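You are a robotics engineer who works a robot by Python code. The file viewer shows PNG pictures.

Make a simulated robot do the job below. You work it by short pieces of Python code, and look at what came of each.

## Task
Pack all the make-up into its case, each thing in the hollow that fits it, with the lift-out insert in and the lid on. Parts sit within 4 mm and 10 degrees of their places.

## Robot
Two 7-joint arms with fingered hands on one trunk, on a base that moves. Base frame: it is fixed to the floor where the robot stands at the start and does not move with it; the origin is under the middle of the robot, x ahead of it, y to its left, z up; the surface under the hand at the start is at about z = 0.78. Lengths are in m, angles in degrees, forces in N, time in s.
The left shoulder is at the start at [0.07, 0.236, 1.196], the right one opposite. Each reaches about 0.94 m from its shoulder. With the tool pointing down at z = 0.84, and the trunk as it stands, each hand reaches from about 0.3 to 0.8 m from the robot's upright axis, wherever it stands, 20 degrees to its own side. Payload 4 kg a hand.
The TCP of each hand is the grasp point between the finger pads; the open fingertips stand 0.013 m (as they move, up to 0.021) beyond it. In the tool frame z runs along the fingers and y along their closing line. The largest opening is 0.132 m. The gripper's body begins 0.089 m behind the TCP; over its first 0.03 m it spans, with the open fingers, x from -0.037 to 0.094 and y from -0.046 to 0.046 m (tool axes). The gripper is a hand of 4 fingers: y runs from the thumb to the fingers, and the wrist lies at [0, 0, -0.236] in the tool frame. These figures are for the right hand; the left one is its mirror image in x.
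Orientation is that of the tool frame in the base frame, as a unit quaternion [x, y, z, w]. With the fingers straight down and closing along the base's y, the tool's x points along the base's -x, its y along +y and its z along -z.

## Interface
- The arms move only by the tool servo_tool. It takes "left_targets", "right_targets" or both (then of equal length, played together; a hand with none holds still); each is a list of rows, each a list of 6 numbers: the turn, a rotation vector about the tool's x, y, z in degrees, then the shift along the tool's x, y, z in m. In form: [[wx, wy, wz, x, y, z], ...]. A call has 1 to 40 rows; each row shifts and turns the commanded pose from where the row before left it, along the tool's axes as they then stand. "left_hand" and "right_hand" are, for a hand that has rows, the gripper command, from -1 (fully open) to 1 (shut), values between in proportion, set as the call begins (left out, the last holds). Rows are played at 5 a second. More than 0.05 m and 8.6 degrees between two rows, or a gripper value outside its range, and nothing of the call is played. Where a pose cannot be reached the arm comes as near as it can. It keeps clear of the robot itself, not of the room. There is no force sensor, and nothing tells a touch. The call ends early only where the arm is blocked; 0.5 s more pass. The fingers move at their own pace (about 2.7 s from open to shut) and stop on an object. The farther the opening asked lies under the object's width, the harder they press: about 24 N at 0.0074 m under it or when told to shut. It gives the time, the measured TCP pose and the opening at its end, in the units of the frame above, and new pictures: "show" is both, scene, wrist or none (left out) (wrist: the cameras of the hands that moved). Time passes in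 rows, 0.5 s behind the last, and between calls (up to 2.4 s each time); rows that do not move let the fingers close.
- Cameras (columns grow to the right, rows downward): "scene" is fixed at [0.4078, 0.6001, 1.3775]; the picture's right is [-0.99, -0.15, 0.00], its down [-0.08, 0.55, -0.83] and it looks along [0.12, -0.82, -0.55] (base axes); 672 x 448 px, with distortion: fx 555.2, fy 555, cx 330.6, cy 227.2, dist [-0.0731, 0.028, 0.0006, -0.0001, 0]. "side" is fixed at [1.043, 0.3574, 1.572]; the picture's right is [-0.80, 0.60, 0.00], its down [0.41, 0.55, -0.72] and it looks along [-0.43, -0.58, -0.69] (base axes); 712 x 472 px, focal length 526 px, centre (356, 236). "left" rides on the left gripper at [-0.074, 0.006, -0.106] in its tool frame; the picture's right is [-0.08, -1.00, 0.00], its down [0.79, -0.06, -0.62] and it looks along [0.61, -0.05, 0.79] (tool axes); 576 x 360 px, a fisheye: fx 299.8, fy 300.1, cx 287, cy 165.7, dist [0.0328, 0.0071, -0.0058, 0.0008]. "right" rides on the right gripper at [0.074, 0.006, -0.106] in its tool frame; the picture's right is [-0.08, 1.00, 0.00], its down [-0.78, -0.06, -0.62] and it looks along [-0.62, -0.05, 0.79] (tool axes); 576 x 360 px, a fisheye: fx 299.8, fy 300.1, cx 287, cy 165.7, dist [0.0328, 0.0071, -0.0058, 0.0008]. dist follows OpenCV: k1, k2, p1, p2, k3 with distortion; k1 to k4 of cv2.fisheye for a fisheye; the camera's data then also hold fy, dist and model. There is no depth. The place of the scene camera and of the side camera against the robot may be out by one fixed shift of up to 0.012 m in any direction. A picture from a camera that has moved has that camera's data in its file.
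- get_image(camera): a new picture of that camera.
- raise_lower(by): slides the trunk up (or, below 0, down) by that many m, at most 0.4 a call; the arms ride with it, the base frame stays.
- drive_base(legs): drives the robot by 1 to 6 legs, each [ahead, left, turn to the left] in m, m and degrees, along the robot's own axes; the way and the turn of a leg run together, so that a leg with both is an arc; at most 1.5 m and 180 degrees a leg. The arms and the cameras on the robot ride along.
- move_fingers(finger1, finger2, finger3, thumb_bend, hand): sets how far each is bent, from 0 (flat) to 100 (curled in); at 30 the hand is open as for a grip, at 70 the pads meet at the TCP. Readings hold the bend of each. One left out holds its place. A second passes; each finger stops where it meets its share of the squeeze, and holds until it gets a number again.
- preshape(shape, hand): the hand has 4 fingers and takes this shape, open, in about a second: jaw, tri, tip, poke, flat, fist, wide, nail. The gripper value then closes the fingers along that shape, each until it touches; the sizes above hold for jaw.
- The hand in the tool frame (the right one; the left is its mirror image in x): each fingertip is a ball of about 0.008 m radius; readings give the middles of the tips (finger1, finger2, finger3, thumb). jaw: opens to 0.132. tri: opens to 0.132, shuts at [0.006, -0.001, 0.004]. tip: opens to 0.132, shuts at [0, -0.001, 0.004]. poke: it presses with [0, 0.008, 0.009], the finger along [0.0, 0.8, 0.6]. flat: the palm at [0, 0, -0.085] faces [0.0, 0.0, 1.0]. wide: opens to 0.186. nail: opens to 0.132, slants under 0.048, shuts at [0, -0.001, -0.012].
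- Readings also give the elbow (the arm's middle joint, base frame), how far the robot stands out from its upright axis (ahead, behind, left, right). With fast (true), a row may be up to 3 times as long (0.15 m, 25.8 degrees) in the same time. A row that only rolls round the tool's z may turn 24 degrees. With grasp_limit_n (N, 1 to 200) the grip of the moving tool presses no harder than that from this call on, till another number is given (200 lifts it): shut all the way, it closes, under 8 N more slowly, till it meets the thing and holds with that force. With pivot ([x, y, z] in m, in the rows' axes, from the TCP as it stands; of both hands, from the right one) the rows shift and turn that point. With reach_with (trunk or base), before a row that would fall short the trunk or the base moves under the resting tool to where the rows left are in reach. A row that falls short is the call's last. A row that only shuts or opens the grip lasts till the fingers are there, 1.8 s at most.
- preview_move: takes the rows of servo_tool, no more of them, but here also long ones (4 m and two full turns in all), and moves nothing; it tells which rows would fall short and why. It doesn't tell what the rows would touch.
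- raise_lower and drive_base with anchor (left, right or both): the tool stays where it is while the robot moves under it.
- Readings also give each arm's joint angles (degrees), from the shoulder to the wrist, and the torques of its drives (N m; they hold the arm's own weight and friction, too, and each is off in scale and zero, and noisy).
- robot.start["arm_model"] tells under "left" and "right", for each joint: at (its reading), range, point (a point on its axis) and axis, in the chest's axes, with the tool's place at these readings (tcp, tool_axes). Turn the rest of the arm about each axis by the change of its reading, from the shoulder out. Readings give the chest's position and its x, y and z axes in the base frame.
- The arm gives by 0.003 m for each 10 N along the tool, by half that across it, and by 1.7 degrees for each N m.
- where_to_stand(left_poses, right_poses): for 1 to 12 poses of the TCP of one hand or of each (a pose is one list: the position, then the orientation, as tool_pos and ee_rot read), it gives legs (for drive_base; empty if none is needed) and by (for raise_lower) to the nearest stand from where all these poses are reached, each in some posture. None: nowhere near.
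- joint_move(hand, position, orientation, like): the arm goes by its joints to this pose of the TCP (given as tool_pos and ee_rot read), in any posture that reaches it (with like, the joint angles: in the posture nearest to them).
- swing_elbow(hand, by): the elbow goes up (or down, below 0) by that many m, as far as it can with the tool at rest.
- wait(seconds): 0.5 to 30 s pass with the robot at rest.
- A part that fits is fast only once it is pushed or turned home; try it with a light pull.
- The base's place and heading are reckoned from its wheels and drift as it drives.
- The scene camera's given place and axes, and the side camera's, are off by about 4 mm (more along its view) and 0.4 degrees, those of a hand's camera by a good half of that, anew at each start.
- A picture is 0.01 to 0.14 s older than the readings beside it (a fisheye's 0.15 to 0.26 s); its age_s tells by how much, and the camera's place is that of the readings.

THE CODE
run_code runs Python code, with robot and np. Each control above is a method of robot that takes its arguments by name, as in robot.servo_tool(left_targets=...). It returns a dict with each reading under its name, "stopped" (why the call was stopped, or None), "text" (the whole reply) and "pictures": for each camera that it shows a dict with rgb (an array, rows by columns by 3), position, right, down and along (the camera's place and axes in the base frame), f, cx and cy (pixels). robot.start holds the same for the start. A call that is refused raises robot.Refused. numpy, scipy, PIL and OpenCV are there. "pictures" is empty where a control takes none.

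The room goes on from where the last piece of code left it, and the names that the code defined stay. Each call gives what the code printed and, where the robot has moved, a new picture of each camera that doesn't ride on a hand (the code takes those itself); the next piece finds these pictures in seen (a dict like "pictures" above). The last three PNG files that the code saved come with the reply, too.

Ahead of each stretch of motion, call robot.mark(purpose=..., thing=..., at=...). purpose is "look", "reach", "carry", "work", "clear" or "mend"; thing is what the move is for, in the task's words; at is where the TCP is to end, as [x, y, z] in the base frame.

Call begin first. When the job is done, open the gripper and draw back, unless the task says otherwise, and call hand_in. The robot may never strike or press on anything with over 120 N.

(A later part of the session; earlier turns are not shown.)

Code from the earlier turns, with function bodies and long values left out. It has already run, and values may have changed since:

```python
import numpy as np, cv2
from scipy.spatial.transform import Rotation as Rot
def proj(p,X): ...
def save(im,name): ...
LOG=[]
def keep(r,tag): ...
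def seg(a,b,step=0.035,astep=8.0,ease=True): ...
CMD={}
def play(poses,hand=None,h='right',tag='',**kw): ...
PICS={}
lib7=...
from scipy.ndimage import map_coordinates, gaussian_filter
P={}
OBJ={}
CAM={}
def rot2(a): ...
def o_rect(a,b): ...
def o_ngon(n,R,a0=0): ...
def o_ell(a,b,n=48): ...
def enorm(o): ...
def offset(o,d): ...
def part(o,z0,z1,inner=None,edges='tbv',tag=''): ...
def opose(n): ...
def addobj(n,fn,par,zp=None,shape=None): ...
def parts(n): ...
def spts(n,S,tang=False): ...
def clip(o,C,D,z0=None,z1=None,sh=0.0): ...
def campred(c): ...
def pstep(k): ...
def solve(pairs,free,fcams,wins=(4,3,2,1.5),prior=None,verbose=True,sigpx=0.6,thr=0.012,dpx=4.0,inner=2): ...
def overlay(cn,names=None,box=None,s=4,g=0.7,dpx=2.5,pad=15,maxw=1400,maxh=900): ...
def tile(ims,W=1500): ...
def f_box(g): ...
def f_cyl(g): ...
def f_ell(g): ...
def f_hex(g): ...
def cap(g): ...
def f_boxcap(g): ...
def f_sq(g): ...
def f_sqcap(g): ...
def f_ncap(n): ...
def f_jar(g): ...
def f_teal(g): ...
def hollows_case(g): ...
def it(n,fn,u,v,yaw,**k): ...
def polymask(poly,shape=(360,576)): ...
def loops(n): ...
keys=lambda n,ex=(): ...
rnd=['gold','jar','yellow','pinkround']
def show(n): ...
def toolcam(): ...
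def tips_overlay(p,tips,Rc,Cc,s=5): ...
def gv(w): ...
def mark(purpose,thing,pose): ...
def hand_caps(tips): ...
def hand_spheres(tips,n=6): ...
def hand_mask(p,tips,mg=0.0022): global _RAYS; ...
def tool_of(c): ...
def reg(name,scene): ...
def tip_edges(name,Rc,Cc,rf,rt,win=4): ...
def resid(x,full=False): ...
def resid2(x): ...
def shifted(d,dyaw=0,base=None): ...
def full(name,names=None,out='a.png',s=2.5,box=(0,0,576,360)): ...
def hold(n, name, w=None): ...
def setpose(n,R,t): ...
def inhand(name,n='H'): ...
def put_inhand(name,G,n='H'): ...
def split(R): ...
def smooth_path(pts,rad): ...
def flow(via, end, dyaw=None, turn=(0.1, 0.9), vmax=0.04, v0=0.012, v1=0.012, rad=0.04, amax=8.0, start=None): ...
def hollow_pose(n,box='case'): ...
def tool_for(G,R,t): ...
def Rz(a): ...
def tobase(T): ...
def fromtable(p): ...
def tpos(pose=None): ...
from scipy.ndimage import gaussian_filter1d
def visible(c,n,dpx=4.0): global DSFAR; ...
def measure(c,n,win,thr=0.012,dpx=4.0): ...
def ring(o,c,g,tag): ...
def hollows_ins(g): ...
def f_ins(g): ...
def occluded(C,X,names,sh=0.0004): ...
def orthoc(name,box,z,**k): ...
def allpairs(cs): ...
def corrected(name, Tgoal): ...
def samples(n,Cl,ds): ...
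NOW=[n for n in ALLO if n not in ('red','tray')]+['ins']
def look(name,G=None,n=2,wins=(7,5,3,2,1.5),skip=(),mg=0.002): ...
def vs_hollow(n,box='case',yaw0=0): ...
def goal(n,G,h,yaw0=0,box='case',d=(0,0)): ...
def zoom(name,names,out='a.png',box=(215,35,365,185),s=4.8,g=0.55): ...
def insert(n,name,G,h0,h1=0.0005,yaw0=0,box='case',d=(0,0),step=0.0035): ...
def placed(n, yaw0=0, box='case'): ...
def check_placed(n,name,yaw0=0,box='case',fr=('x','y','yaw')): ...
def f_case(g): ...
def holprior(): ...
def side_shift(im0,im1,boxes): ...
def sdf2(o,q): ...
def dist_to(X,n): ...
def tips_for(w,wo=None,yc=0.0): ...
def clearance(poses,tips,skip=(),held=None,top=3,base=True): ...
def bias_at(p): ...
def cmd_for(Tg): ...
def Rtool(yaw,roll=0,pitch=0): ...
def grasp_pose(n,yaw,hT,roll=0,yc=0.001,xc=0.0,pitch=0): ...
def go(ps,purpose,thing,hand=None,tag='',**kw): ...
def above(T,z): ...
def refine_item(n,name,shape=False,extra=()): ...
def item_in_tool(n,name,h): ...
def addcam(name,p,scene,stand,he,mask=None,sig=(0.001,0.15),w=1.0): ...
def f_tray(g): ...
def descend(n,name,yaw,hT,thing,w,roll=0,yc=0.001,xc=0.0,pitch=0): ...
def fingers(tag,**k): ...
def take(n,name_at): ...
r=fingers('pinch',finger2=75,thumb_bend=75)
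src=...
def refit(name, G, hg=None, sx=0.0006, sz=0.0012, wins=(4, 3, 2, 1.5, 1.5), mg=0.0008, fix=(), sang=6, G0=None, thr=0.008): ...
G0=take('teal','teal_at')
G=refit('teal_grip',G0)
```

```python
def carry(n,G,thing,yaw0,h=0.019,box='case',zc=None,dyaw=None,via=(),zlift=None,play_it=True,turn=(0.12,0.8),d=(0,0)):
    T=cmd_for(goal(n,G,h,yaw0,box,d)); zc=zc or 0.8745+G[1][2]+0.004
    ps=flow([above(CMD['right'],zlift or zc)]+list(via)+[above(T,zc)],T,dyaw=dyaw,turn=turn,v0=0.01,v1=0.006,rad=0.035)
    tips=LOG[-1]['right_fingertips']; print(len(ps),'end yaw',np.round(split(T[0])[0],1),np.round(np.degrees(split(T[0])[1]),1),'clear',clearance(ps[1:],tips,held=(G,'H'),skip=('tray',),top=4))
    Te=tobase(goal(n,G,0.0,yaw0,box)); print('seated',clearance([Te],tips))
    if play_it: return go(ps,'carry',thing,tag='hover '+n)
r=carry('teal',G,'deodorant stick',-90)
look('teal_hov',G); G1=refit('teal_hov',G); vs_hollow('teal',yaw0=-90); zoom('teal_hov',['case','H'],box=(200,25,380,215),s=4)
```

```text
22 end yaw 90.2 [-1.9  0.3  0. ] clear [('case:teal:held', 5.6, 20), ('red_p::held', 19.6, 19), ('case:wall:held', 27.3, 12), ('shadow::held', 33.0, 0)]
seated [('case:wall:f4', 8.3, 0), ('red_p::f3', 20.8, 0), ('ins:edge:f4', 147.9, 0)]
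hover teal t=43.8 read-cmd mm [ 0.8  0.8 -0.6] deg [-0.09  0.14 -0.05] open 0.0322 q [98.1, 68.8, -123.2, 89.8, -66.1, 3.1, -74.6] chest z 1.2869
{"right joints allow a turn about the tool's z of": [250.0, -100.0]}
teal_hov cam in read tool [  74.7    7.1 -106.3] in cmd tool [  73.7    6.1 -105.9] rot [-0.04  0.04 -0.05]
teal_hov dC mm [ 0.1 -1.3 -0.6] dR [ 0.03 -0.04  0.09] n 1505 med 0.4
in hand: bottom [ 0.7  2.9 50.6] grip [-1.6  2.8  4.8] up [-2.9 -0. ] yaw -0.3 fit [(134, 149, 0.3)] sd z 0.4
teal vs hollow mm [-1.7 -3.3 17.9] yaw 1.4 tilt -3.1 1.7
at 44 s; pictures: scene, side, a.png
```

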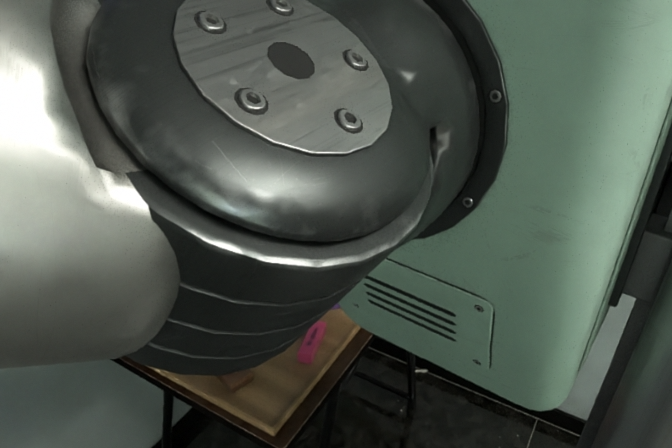

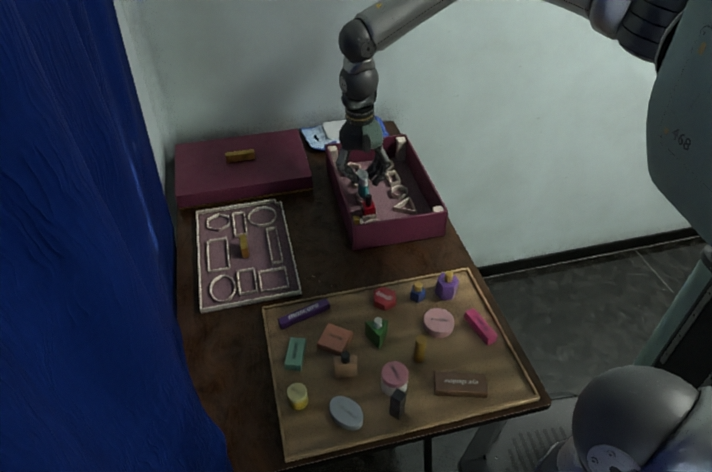

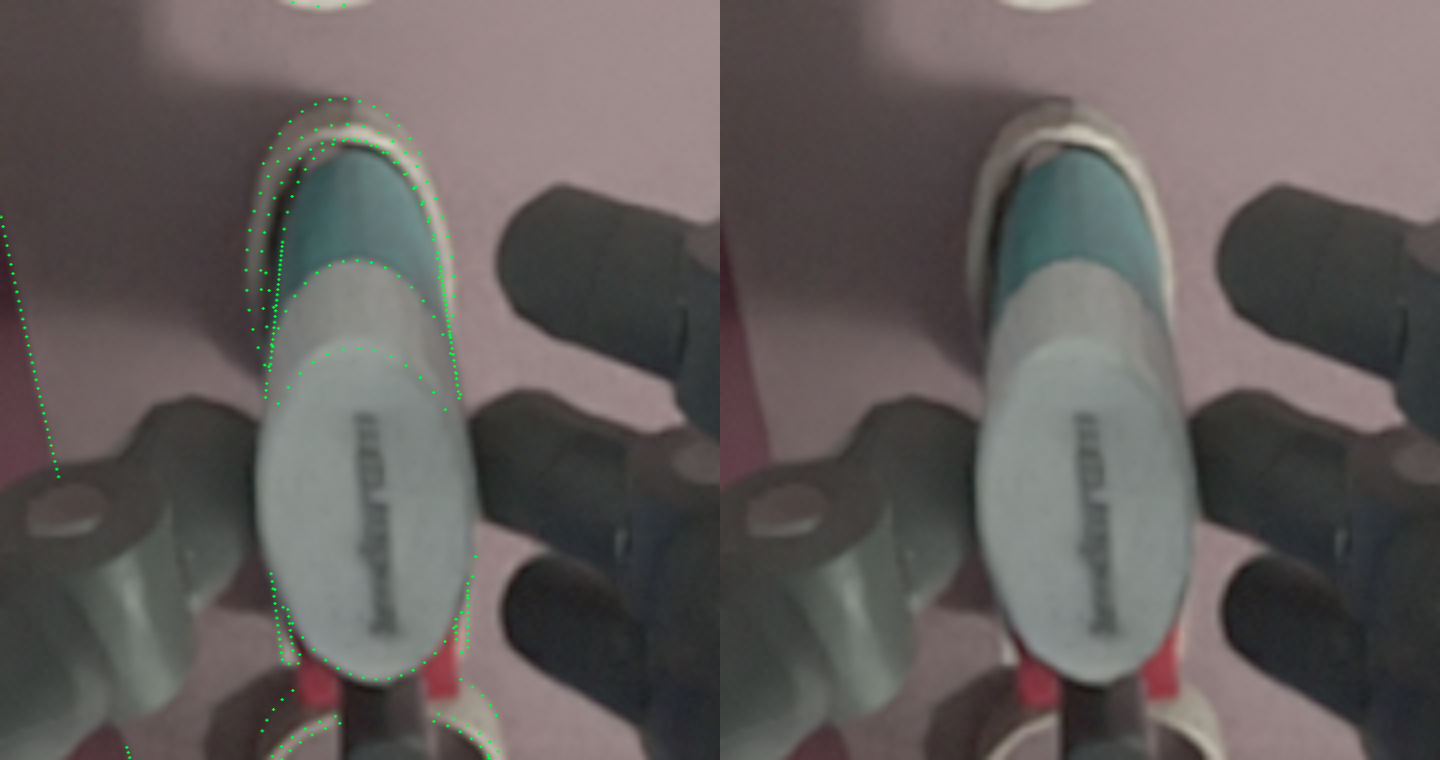

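```python
lib16=r'''
def inside_sign(c,n,S,X,q,nn):
    R,t=opose(n); L=(X-t)@R; Cl=(c['C']-t)@R; lp=loops(n); d=np.zeros((len(S),3))
    for k,s in enumerate(S):
        o,pt,sg=lp[int(s[0])]; cen=o.mean(0); v=np.r_[cen-L[k,:2],0]; v/=np.linalg.norm(v)+1e-9
        if s[5]==1: d[k]=v if s[7]==1 else 0
        elif s[4]==0: d[k]=[0,0,1]
        elif s[7]==1:
            e=o[int(s[2])]-o[int(s[1])]; d[k]=np.r_[-e[1],e[0],0]/np.linalg.norm(e)
    w=proj(c,X+d@R.T*1e-4)-q; return np.sign((w*nn).sum(1))*(np.abs(d).sum(1)>0)
def measure(c,n,win,thr=0.012,dpx=4.0):
    S,X,q,t2=visible(c,n,dpx)
    if len(S)<3: return None
    nn=np.c_[-t2[:,1],t2[:,0]]; W=max(win,2.5)+1.5; ss=np.arange(-W,W+.01,0.25); ts=np.array([-1.2,0,1.2])
    G=q[:,None,None,:]+ss[None,:,None,None]*nn[:,None,None,:]+ts[None,None,:,None]*t2[:,None,None,:]
    pr=np.stack([map_coordinates(c['img'][...,k],[G[...,1],G[...,0]],order=1,mode='nearest') for k in range(3)],-1).mean(2)
    d=pr[:,4:]-pr[:,:-4]; s2=ss[2:-2]
    item=OBJ[n]['shape'] not in ('case','ins','tray','lid'); close=np.linalg.norm(opose(n)[1]-c['C'])<0.24
    if item and close: dm=d.mean(2,keepdims=True); g=np.sqrt((dm[...,0]*0.7)**2+4*((d-dm)**2).mean(2))
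    else: g=np.linalg.norm(d,axis=2)/np.sqrt(3)
    g=np.where(S[:,6:7]!=0,np.maximum(d.mean(2)*S[:,6:7],0),g)
    g=gaussian_filter1d(g,1.2,axis=1)
    pk=np.zeros_like(g,bool); pk[:,1:-1]=(g[:,1:-1]>=g[:,:-2])&(g[:,1:-1]>g[:,2:]); pk&=np.abs(s2)<=win+0.3
    sc=np.where(pk&(g>thr),np.sqrt(np.maximum(g,0))*np.exp(-0.5*(s2/(0.8*win))**2),0)
    if item and close:
        sg=inside_sign(c,n,S,X,q,nn); N=len(ss); j2=np.arange(2,N-2)
        for sgn in (1,-1):
            k=sg==sgn
            if not k.any(): continue
            ref=pr[k][:,-1 if sgn>0 else 0][:,None,:]; e=pr[k][:,np.clip(j2+sgn*7,0,N-1)]-ref; em=e.mean(2,keepdims=True)
            D=np.sqrt((em[...,0]*0.7)**2+4*((e-em)**2).mean(2)); sc[k]*=0.08+np.exp(-(D/0.04)**2)
    j=sc.argmax(1); ar=np.arange(len(j)); ok=sc[ar,j]>0
    j=np.clip(j,1,g.shape[1]-2); a,b,d=g[ar,j-1],g[ar,j],g[ar,j+1]
    s=s2[j]+0.25*np.clip(0.5*(a-d)/(a-2*b+d-1e-12),-1,1)
    if ok.sum()<3: return None
    w=np.clip(b[ok]/0.04,0.3,1)*S[ok,7]
    if item and close: w=w*np.where((S[ok,7]==0.5)&(S[ok,5]==0),0.4,1)
    return dict(S=S[ok],m=(q+nn*s[:,None])[ok],n=nn[ok],w=w,tot=len(S))
def meas_view(name,n,box,s,win=2,g=0.55):
    im=overlay(name,[n],box,s,g=g); s=im.shape[1]/(box[2]-box[0]); m=measure(CAM[name],n,win,0.008,2)
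    for q in (m['m']-np.array(box[:2])+0.5)*s-0.5: cv2.circle(im,(int(round(q[0]*16)),int(round(q[1]*16))),14,(255,40,0),-1,cv2.LINE_AA,4)
    return im
'''
open('lib16.py','w').write(lib16); exec(lib16)
NOW.append('teal'); refine_item('teal','teal_at',True,extra=('teal_pre',)); G0=take('teal','teal_at'); print(G0[1]*1000)
Ga=refit('teal_grip',G0,sx=0.002); ima=meas_view('teal_grip','H',(245,45,335,205),5.5)
G1=refit('teal_hov',G1,G0=Ga); vs_hollow('teal',yaw0=-90)
save(np.hstack([meas_view('teal_at','teal',(245,45,335,205),5.5),ima,meas_view('teal_hov','H',(245,45,335,205),5.5)]),'a.png')
```

```text
teal {'x': 461.3, 'y': 341.6, 'yaw': -51.7, 'a': 44.8, 'b': 23.0, 'h': 35.9, 'c': 0.1, 'H': 54.7}
(175, 182, 0.33037178416743584)
[-0.83   1.898 51.219]
in hand: bottom [-1.8  2.1 50.9] grip [-2.2  2.4  4.6] up [-0.5  0.4] yaw 0.2 fit [(141, 153, 0.55)] sd z 0.4
in hand: bottom [-1.8  2.8 51.2] grip [-2.2  2.9  5.3] up [-0.5  0.1] yaw -0.4 fit [(140, 150, 0.28)] sd z 0.4
teal vs hollow mm [-1.6 -0.8 17.3] yaw 1.5 tilt -0.6 1.6
at 44 s; pictures: a.png
```

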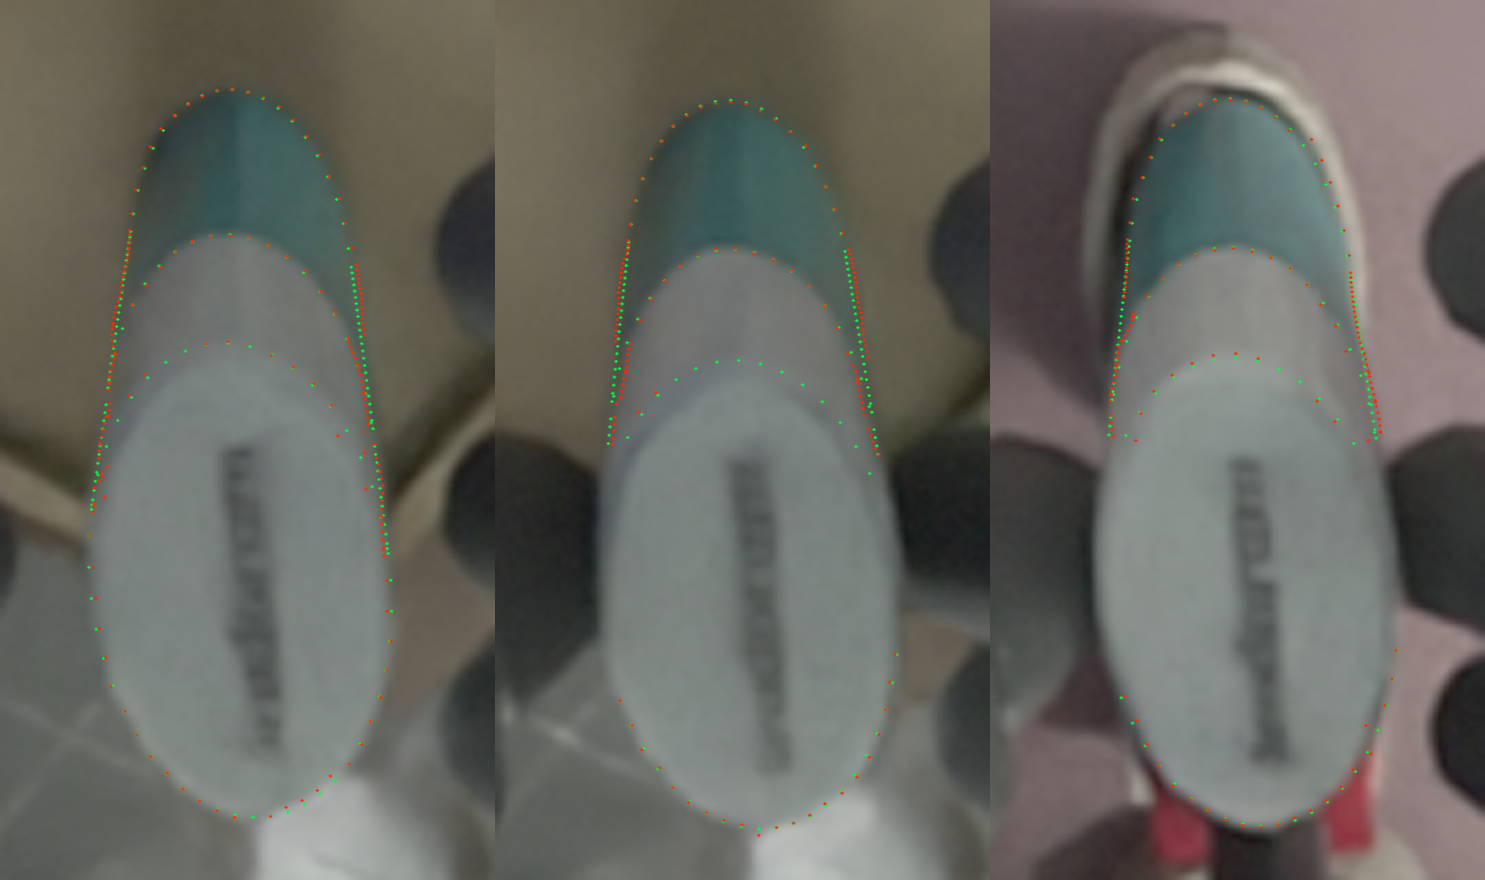

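```python
def align_insert(n,name,G,thing,yaw0,box='case',hrim=0.0158,tol=0.9,h1=0.0003,box_=(200,25,380,215),s=4,G0=None,auto=True):
    # one correction over the rim, a look, then down if it is in line
    T=corrected(name,goal(n,G,hrim,yaw0,box)); r=go(seg(CMD['right'],T,0.002,1.0,ease=False),'carry',thing,tag='rim '+n)
    k=n+'_rim'; i=0
    while k in PICS: i+=1; k=n+'_rim%d'%i
    look(k,G); G=refit(k,G,G0=G0); d=vs_hollow(n,box,yaw0); zoom(k,[box,'H'],'a.png',box_,s)
    if auto and np.abs(d[:2]).max()<tol+0.5: G=set_in(n,k,G,thing,yaw0,box,hrim,h1,box_,s)
    return G,k
def set_in(n,k,G,thing,yaw0,box='case',hrim=0.0158,h1=0.0003,box_=(200,25,380,215),s=4,d=(0,0)):
    ps=insert(n,k,G,hrim-0.0008,h1,yaw0,box,d); r=go(ps,'carry',thing,tag='in '+n)
    k=n+'_in'; i=0
    while k in PICS: i+=1; k=n+'_in%d'%i
    look(k,G); G1=refit(k,G); vs_hollow(n,box,yaw0); zoom(k,[box,'H'],'b.png',box_,s); return G1
G,k=align_insert('teal','teal_hov',G1,'deodorant stick',-90)
```

```text
rim teal t=44.8 read-cmd mm [ 0.9 -0.9 -1. ] deg [ 0.11 -0.08 -0.06] open 0.0322 q [97.8, 70.4, -122.7, 90.9, -64.5, 2.5, -73.6] chest z 1.2869
{"right joints allow a turn about the tool's z of": [250.0, -100.0]}
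teal_rim cam in read tool [  73.2    5.7 -107.1] in cmd tool [  74.2    5.  -105.9] rot [ 0.08 -0.08 -0.13]
teal_rim dC mm [-0.8 -0.3  0.1] dR [-0.08  0.    0.06] n 1573 med 0.41
in hand: bottom [-1.7  2.7 51.3] grip [-2.2  2.9  5.1] up [-0.7  0.3] yaw 0.2 fit [(147, 153, 0.35)] sd z 0.4
teal vs hollow mm [-0.1  0.7 16.4] yaw -0.6 tilt -0.2 -0.2
in teal t=46.5 read-cmd mm [-0.  -1.3 -0.4] deg [-0.06 -0.3  -0.05] open 0.0322 q [95.5, 69.4, -123.1, 88.9, -62.2, 3.2, -74.8] chest z 1.2869
{"right joints allow a turn about the tool's z of": [250.0, -100.0]}
teal_in cam in read tool [  73.5    7.2 -106.3] in cmd tool [  75.4    7.  -105.5] rot [ 0.05 -0.25  0.03]
teal_in dC mm [-0.5 -0.6 -0.1] dR [ 0.02 -0.06  0.07] n 1578 med 0.56
in hand: bottom [-3.4  2.6 51.3] grip [-2.2  2.8  5. ] up [1.5 0.2] yaw -0.3 fit [(129, 139, 0.26)] sd z 0.4
teal vs hollow mm [-0.3  1.7  0.4] yaw 0.4 tilt 2.5 0.0
at 46 s; pictures: scene, side, a.png, b.png
```

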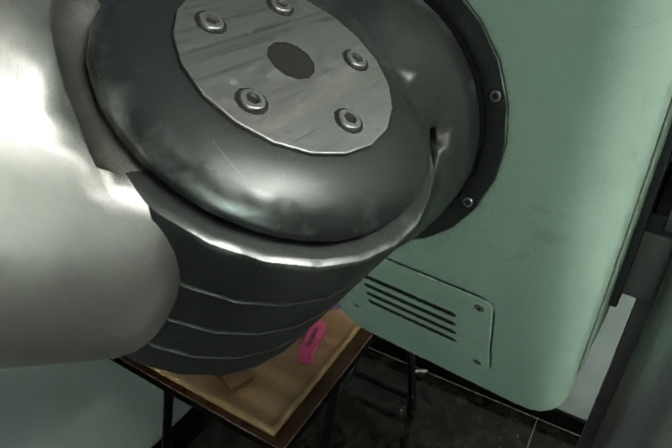

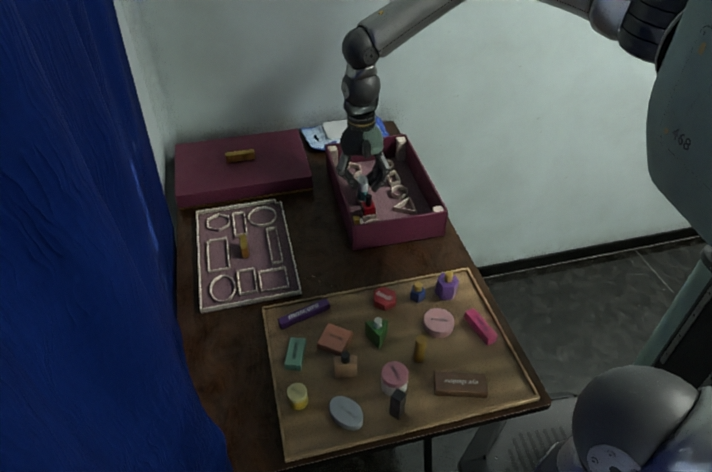

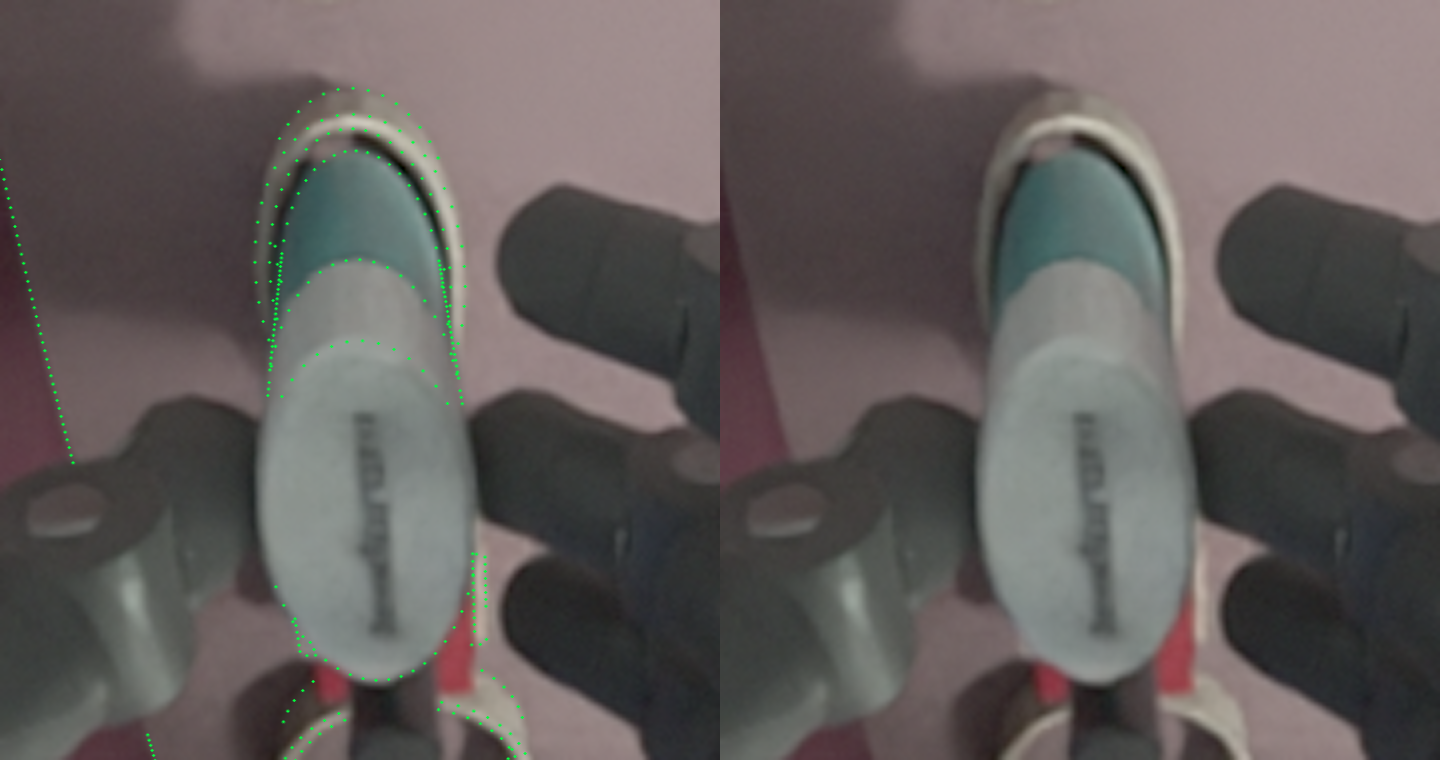

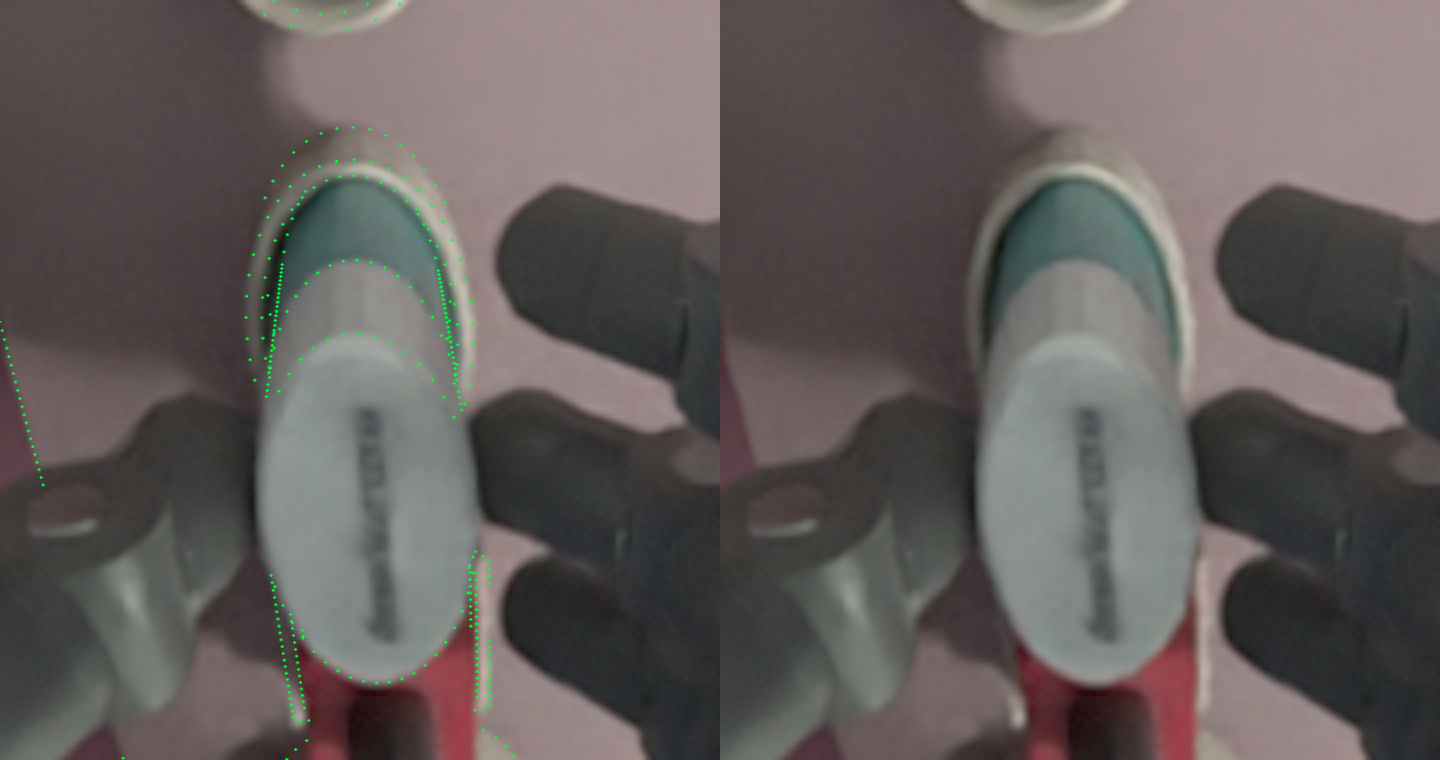

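```python
def release(n,thing,w,yaw0,box='case',by_fingers=None,box_=(200,25,380,215)):
    mark('clear',thing,CMD['right'])
    if by_fingers: r=fingers('release '+n,**by_fingers)
    else: r=play([CMD['right']],hand=gv(w),tag='release '+n); print(np.round(np.array(r['right_fingertips'])*1000,1).tolist())
    m=placed(n,yaw0,box); P[m+'.x'],P[m+'.y']=0.5*(P[m+'.x']+P['H.x']),0.5*(P[m+'.y']+P['H.y'])
    look(n+'_rel',skip=(m,)); check_placed(n,n+'_rel',yaw0,box,fr=('x','y') if n in rnd else ('x','y','yaw')); zoom(n+'_rel',[box,m],'c.png',box_,4)
def approach(n,yaw,hT,thing,w,up_=0.018,zc=0.905,roll=0,yc=0.0003,dyaw=None,via=(),hand=True,zlift=None,turn=(0.15,0.85),pitch=0):
    Tg=grasp_pose(n,yaw,hT+up_,roll,yc,pitch=pitch); T=cmd_for(Tg)
    ps=flow([above(CMD['right'],zlift or zc)]+list(via)+[above(T,zc)],T,turn=turn,dyaw=dyaw)
    print(len(ps),'clear',clearance(ps,tips_for(w),top=4),'| at grasp',clearance([tobase(grasp_pose(n,yaw,hT,roll,yc,pitch=pitch))],tips_for(w),skip=(n,)))
    r=go(ps,'reach',thing,hand=gv(w) if hand else None,tag='pre '+n)
    look(n+'_pre',skip=(n,)); refine_item(n,n+'_pre',True); item_in_tool(n,n+'_pre',hT-0.005)
    return r
release('teal','deodorant stick',0.034,-90)
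approach('gold',90,0.052,'gold lipstick',0.034); full('gold_pre')
```

```text
release teal t=47.2 read-cmd mm [ 0.4 -1.  -0.5] deg [-0.06 -0.3  -0.05] open 0.024 q [95.4, 69.3, -123.0, 88.8, -62.2, 3.2, -74.8] chest z 1.2869
{"right joints allow a turn about the tool's z of": [250.0, -100.0]}
[[23.2, 25.9, 5.1], [0.4, 21.2, 5.0], [-22.6, 25.2, 5.2], [0.2, -18.5, 3.3]]
teal_rel cam in read tool [  72.1    5.7 -107.5] in cmd tool [  73.7    5.1 -106.6] rot [ 0.13 -0.25 -0.11]
teal_rel dC mm [-0.9 -1.  -0.7] dR [ 0.01  0.01 -0.07] n 1591 med 0.51
teal placed: off mm [ 0.1 -0.1  0. ] yaw 0.2 tilt 0.0 0.0 [(127, 136, 0.41369543992235375)]
17 clear [('teal_p::f2', 3.8, 0), ('gold::f4', 8.3, 16), ('case:wall:f4', 12.3, 0), ('red_p::f3', 25.7, 0)] | at grasp [('jar::f4', 21.3, 0), ('shadow::f3', 27.9, 0), ('pinkround::f1', 28.0, 0)]
pre gold t=51.9 read-cmd mm [-0.4  0.4  1.2] deg [0.35 0.09 0.3 ] open 0.0352 q [91.5, 18.9, -113.6, 108.1, -67.5, -6.1, -7.0] chest z 1.2842
{"right joints allow a turn about the tool's z of": [180.0, -180.0]}
gold_pre cam in read tool [  74.9    4.1 -106.8] in cmd tool [  74.3    5.5 -108.1] rot [0.32 0.03 0.15]
gold_pre dC mm [-1.   1.4  0.5] dR [ 0.2   0.14 -0.03] n 1033 med 0.46
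gold {'x': 598.8, 'y': 253.5, 'yaw': 0.0, 'a': 18.5, 'h': 55.4}
(125, 156, 0.36647763398857125)
gold in tool mm [-0.   0.2 24.4] tool yaw 89.8 tool z [ 0.006  0.006 -1.   ]
at 52 s; pictures: scene, side, c.png, a.png
```

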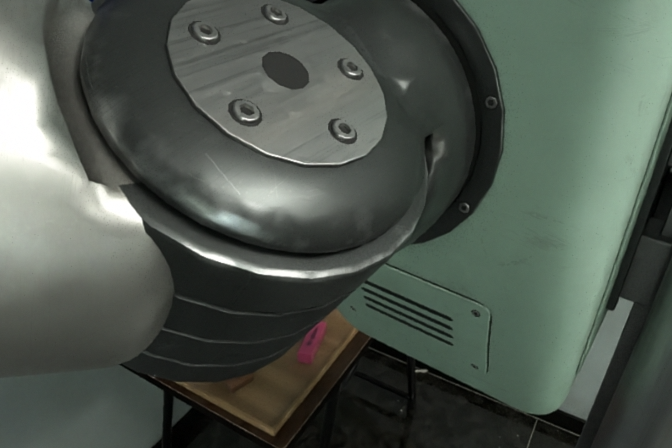

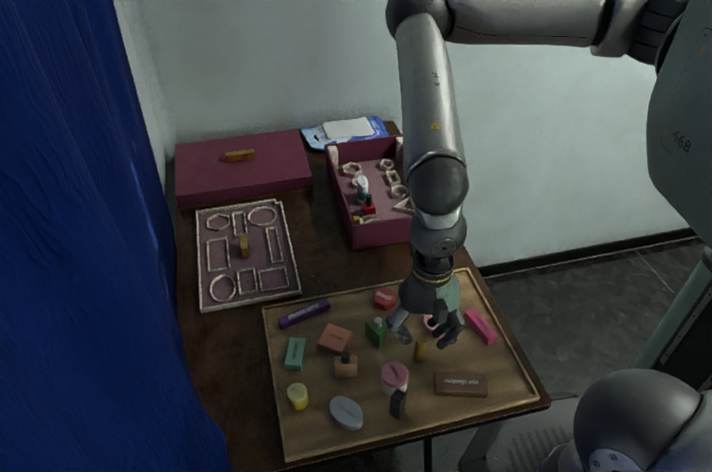

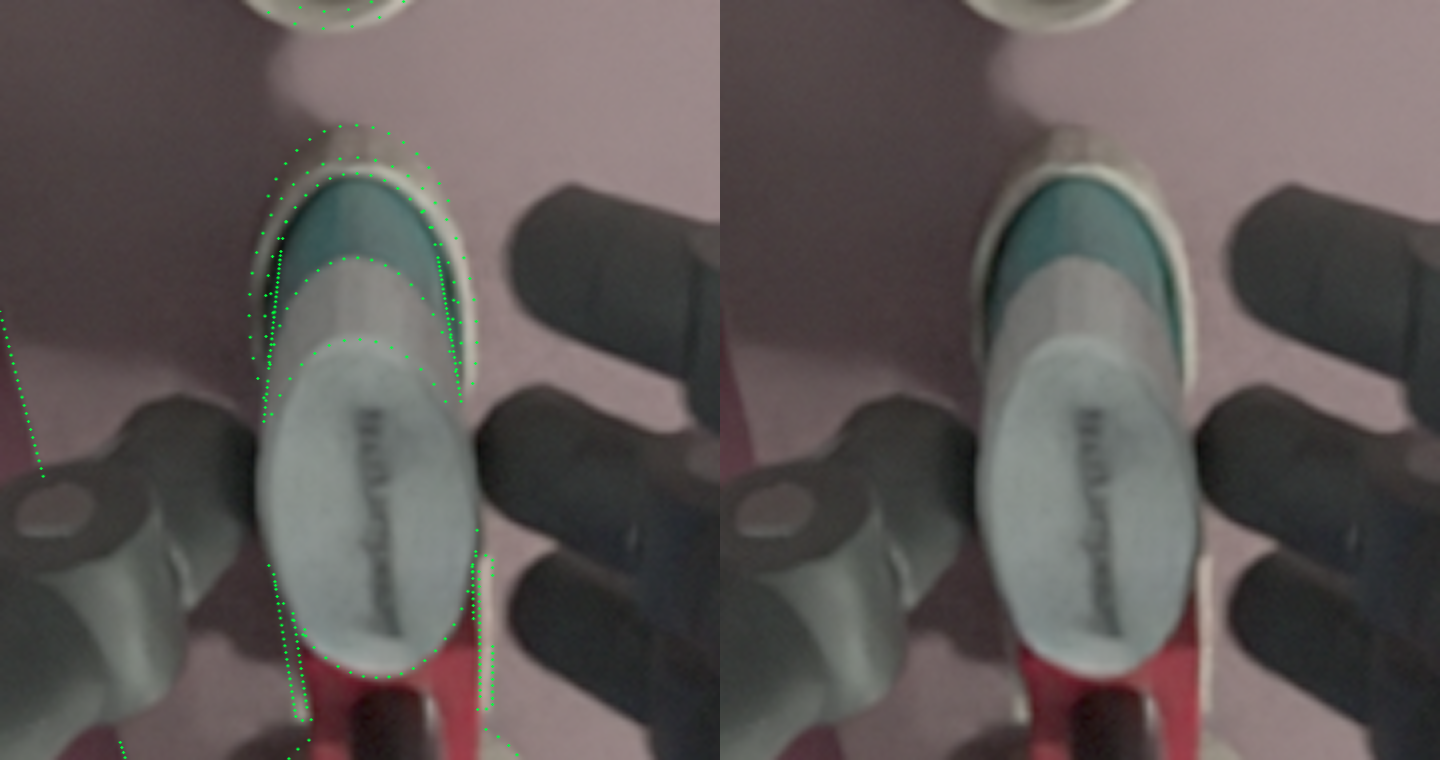

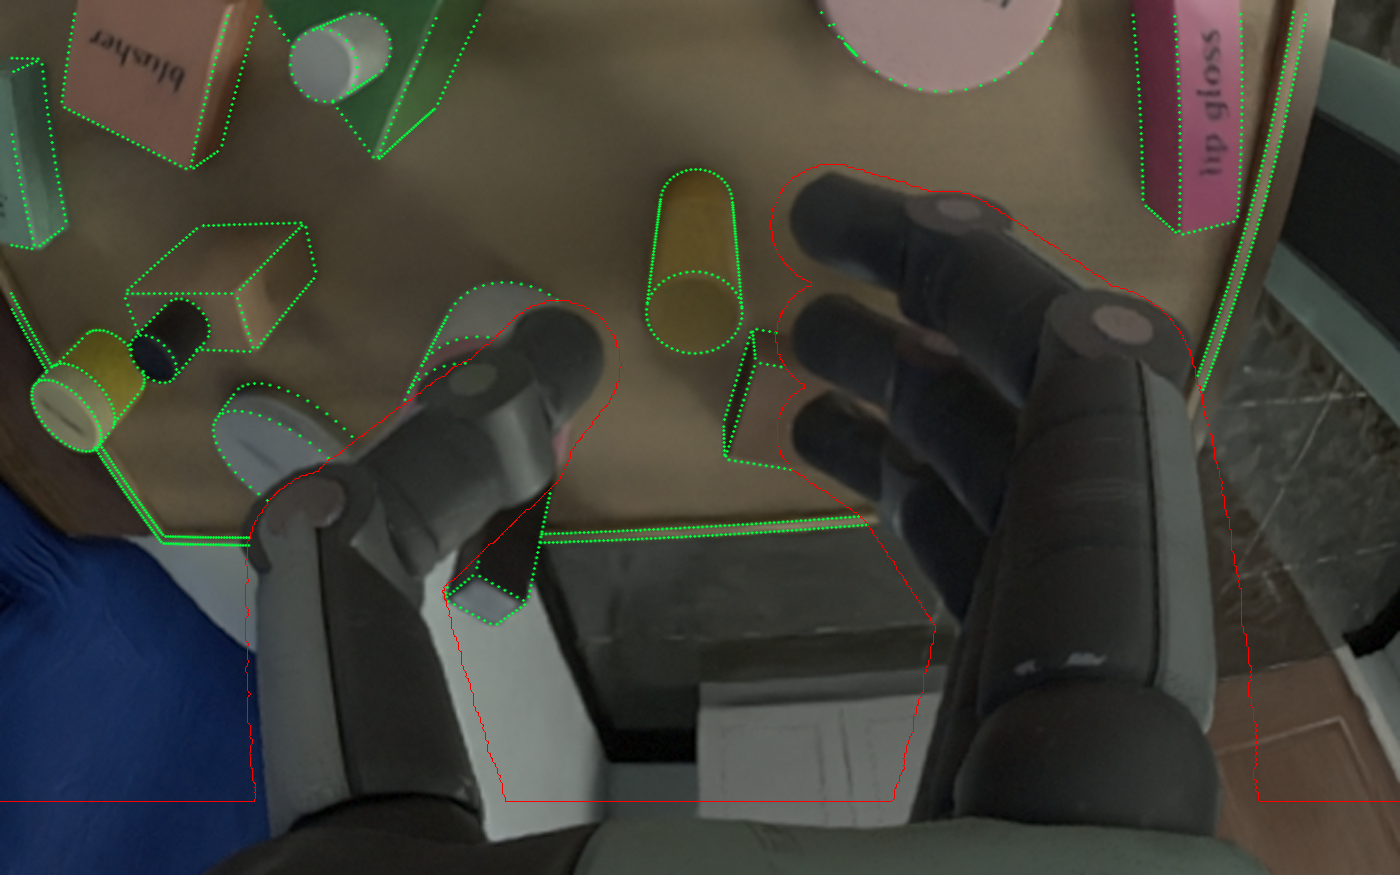

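```python
def release(n,thing,w,yaw0,box='case',by_fingers=None,box_=(200,25,380,215),rows=3):
    mark('clear',thing,CMD['right'])
    if by_fingers: r=fingers('release '+n,**by_fingers)
    else: r=play([CMD['right']]*rows,hand=gv(w),tag='release '+n); print(np.round(np.array(r['right_fingertips'])*1000,1).tolist())
    m=placed(n,yaw0,box); P[m+'.x'],P[m+'.y']=0.5*(P[m+'.x']+P['H.x']),0.5*(P[m+'.y']+P['H.y'])
    look(n+'_rel',skip=(m,)); check_placed(n,n+'_rel',yaw0,box,fr=('x','y') if n in rnd else ('x','y','yaw')); zoom(n+'_rel',[box,m],'c.png',box_,4)
def pick(n,yaw,hT,thing,w,roll=0,yc=0.0003,close=dict(finger2=75,thumb_bend=75),xtol=1.6,box_=(235,35,345,205),pitch=0):
    r=descend(n,n+'_pre',yaw,hT,thing,w,roll,yc,pitch=pitch)
    look(n+'_at',skip=(n,)); refine_item(n,n+'_at',True,extra=(n+'_pre',)); v=item_in_tool(n,n+'_at',hT-0.005)
    im0=meas_view(n+'_at',n,box_,5)
    if abs(v[0])*1000>xtol: print('NOT CLOSED: off in x'); save(im0,'a.png'); return None,None
    return grip(n,close,im0,box_)
def grip(n,close,im0=None,box_=(235,35,345,205),at=None):
    at=at or n+'_at'
    r=fingers('pinch',**close); G0=take(n,at); look(n+'_grip',G0); G=refit(n+'_grip',G0,sx=0.0012,fix=('yaw',) if n in rnd else ())
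    save(tile(([im0] if im0 is not None else [])+[meas_view(n+'_grip','H',box_,5)],2000),'a.png'); return G,G0
G,G0=pick('gold',90,0.052,'gold lipstick',0.032)
```

```text
clear [('gold::f4', 5.3, 1), ('jar::f4', 22.2, 3), ('shadow::f3', 26.9, 3)]
at gold t=53.1 read-cmd mm [-0.7  0.1  0.5] deg [ 0.02  0.13 -0.16] open 0.0309 q [89.4, 17.9, -114.8, 105.6, -66.3, -7.0, -9.0] chest z 1.2842
{"right joints allow a turn about the tool's z of": [180.0, -170.0]}
gold_at cam in read tool [  74.9    5.8 -106.3] in cmd tool [  74.6    6.3 -106.9] rot [ 0.03  0.05 -0.09]
gold_at dC mm [0.1 0.3 1.2] dR [ 0.12  0.07 -0.02] n 1050 med 0.47
gold {'x': 598.8, 'y': 253.4, 'yaw': 0.0, 'a': 18.5, 'h': 55.8}
(143, 166, 0.5025121541768305)
gold in tool mm [-1.2  0.3  5. ] tool yaw 90.3 tool z [-0.004 -0.002 -1.   ]
pinch t 54.3 [[23.4, 24.0, 5.4], [0.5, 17.6, 5.3], [-22.9, 24.2, 5.2], [-0.5, -13.8, 3.7]] [60.0, 64.0, 60.0, 68.0] 0.029
gold_grip cam in read tool [  74.1    6.8 -106.5] in cmd tool [  73.     6.7 -108.2] rot [ 0.07  0.   -0.2 ]
gold_grip dC mm [ 0.4 -0.3  0.2] dR [ 0.14  0.03 -0.11] n 1057 med 0.48
in hand: bottom [-0.9  2.2 52. ] grip [-1.5  2.9  5. ] up [-0.8  0.9] yaw -89.7 fit [(98, 114, 0.33)] sd z 0.8
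at 54 s; pictures: scene, side, a.png
```

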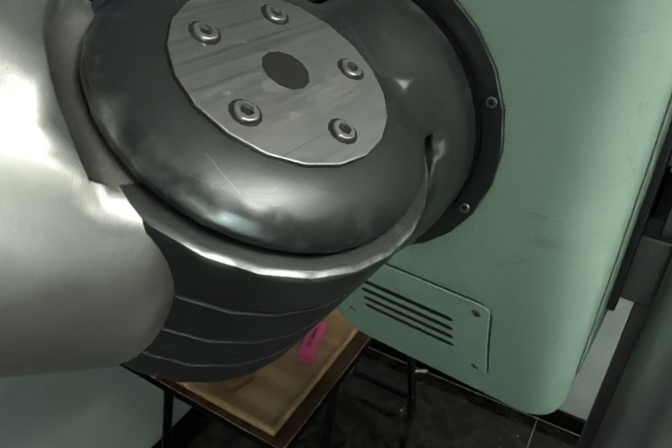

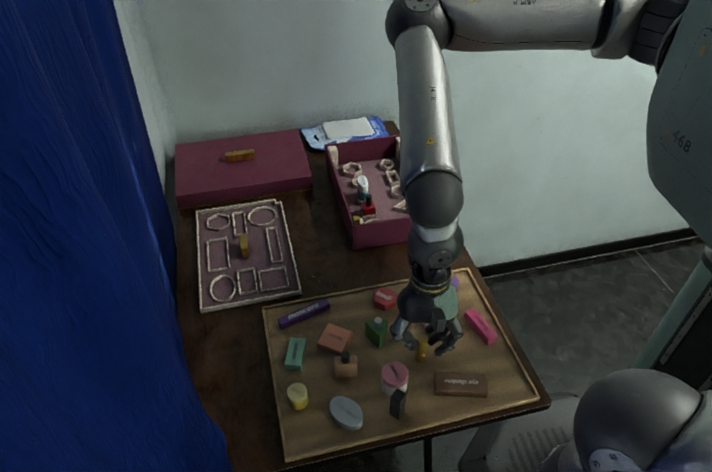

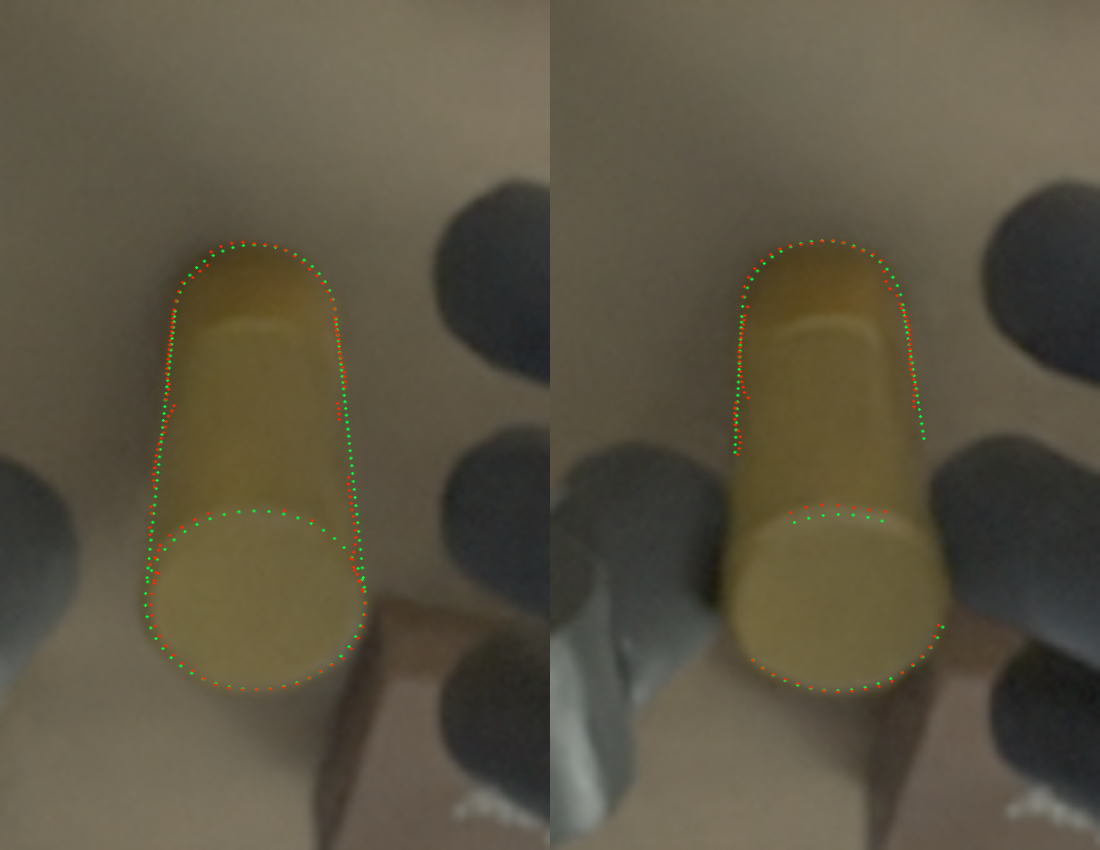

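```python
def hover_look(n,G,yaw0,box='case',box_=(200,25,380,215)):
    k=n+'_hov'; look(k,G); G1=refit(k,G,fix=('yaw',) if n in rnd else ()); d=vs_hollow(n,box,yaw0)
    save(np.hstack([overlay(k,[box,'H'],box_,4,g=0.55),meas_view(k,'H',box_,4)]),'a.png'); return G1,d
y0=P['H.yaw']-P['case.yaw']
r=carry('gold',G,'gold lipstick',y0,h=0.018)
G,d=hover_look('gold',G,y0)
```

```text
20 end yaw 90.3 [-0.9 -0.8 -0. ] clear [('case:gold:held', 5.2, 18), ('teal_p::f3', 15.6, 18), ('teal_p::held', 22.4, 16), ('case:wall:held', 27.3, 9)]
seated [('case:wall:f4', 10.8, 0), ('teal_p::f3', 13.5, 0), ('red_p::f3', 71.3, 0)]
hover gold t=59.4 read-cmd mm [ 0.4 -1.3  0.9] deg [-0.2   0.2  -0.09] open 0.029 q [98.3, 70.0, -124.1, 80.2, -65.4, 7.8, -84.5] chest z 1.2859
{"right joints allow a turn about the tool's z of": [260.0, -90.0]}
gold_hov cam in read tool [  73.5    4.7 -106.4] in cmd tool [  74.5    3.8 -107.6] rot [-0.1   0.1  -0.19]
gold_hov dC mm [-0.2 -1.3 -0.6] dR [-0.01  0.1  -0.02] n 1592 med 0.44
in hand: bottom [-0.9  3.5 52.4] grip [-1.1  3.6  5.4] up [-0.3  0.1] yaw -89.7 fit [(104, 114, 0.25)] sd z 0.6
gold vs hollow mm [-0.7 -1.  17.4] yaw 0.1 tilt 0.6 0.9
at 59 s; pictures: scene, side, a.png
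```

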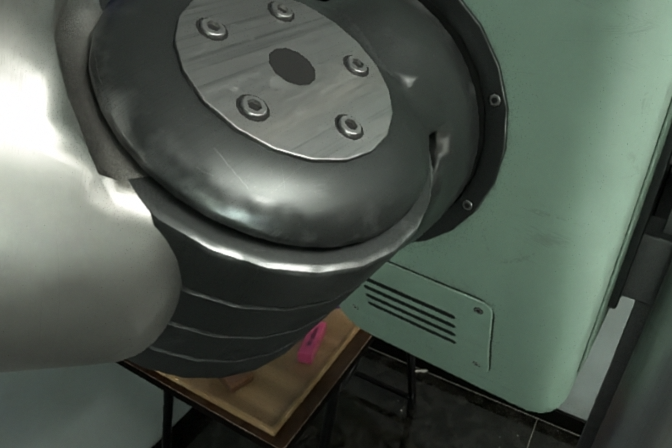

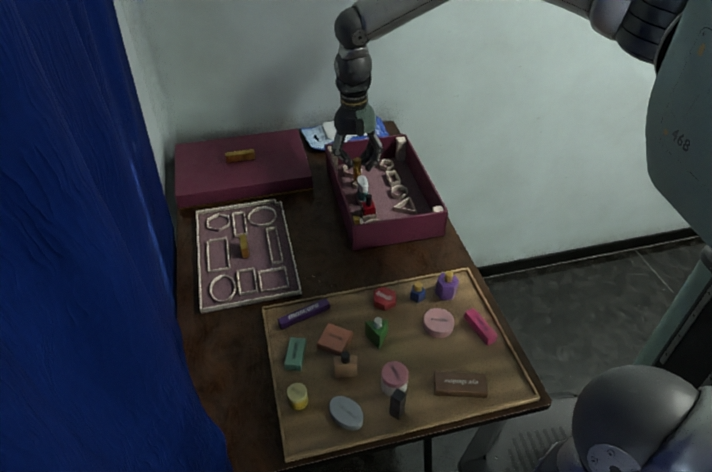

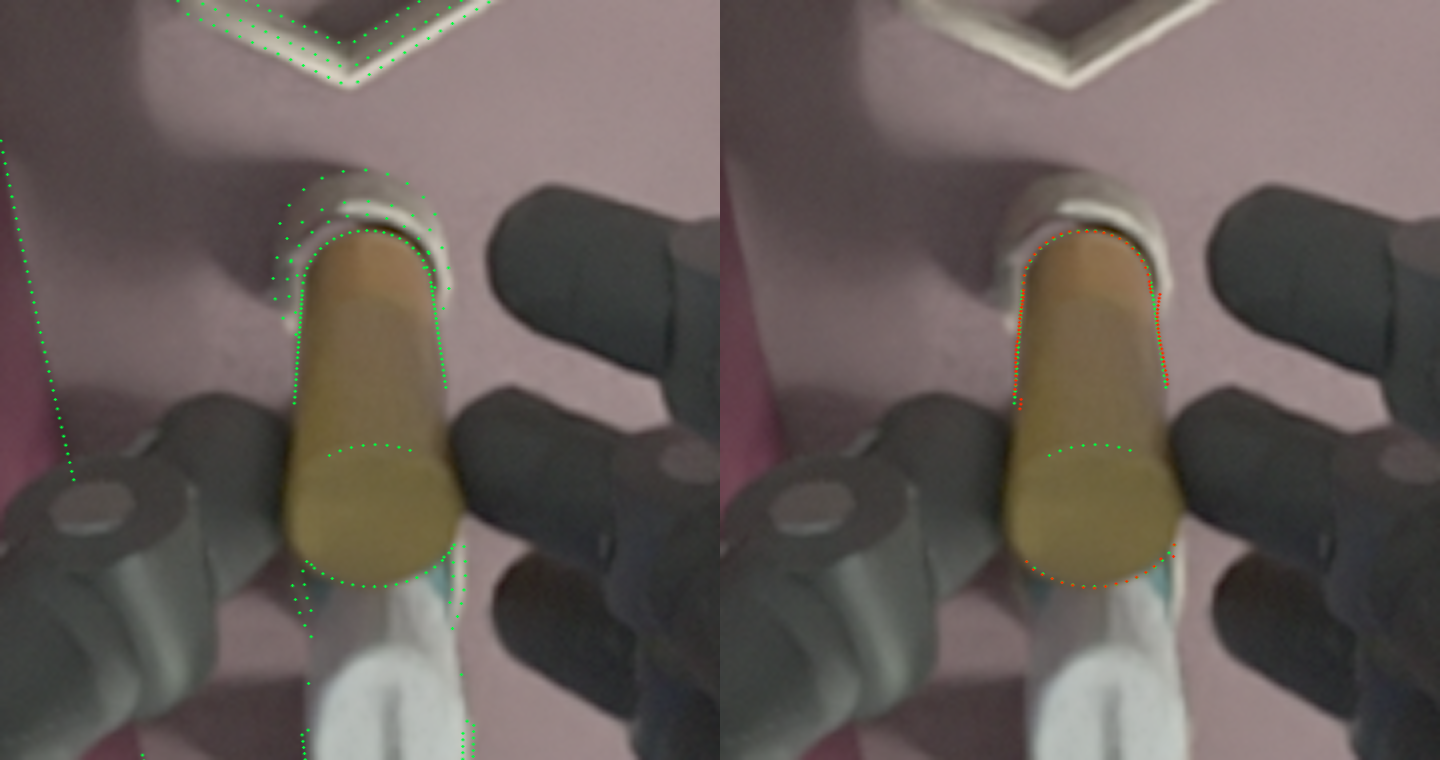

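```python
G=set_in('gold','gold_hov',G,'gold lipstick',y0,hrim=0.0172)
```

```text
in gold t=60.8 read-cmd mm [ 1.2 -0.5 -0.5] deg [-0.1  -0.15  0.33] open 0.029 q [95.7, 70.0, -123.9, 80.4, -61.9, 6.9, -83.4] chest z 1.2859
{"right joints allow a turn about the tool's z of": [260.0, -90.0]}
gold_in cam in read tool [  73.5    5.7 -107.1] in cmd tool [  74.3    4.8 -106.4] rot [ 0.03 -0.24  0.07]
gold_in dC mm [-1.4 -0.5  2.3] dR [-0.07  0.   -0.14] n 1468 med 0.47
in hand: bottom [-1.6  3.5 52. ] grip [-0.9  3.4  4.5] up [ 0.9 -0.1] yaw -88.8 fit [(101, 113, 0.36)] sd z 0.6
gold vs hollow mm [-0.5  2.3  3.5] yaw -1.3 tilt 1.4 -0.0
at 61 s; pictures: scene, side, b.png
```

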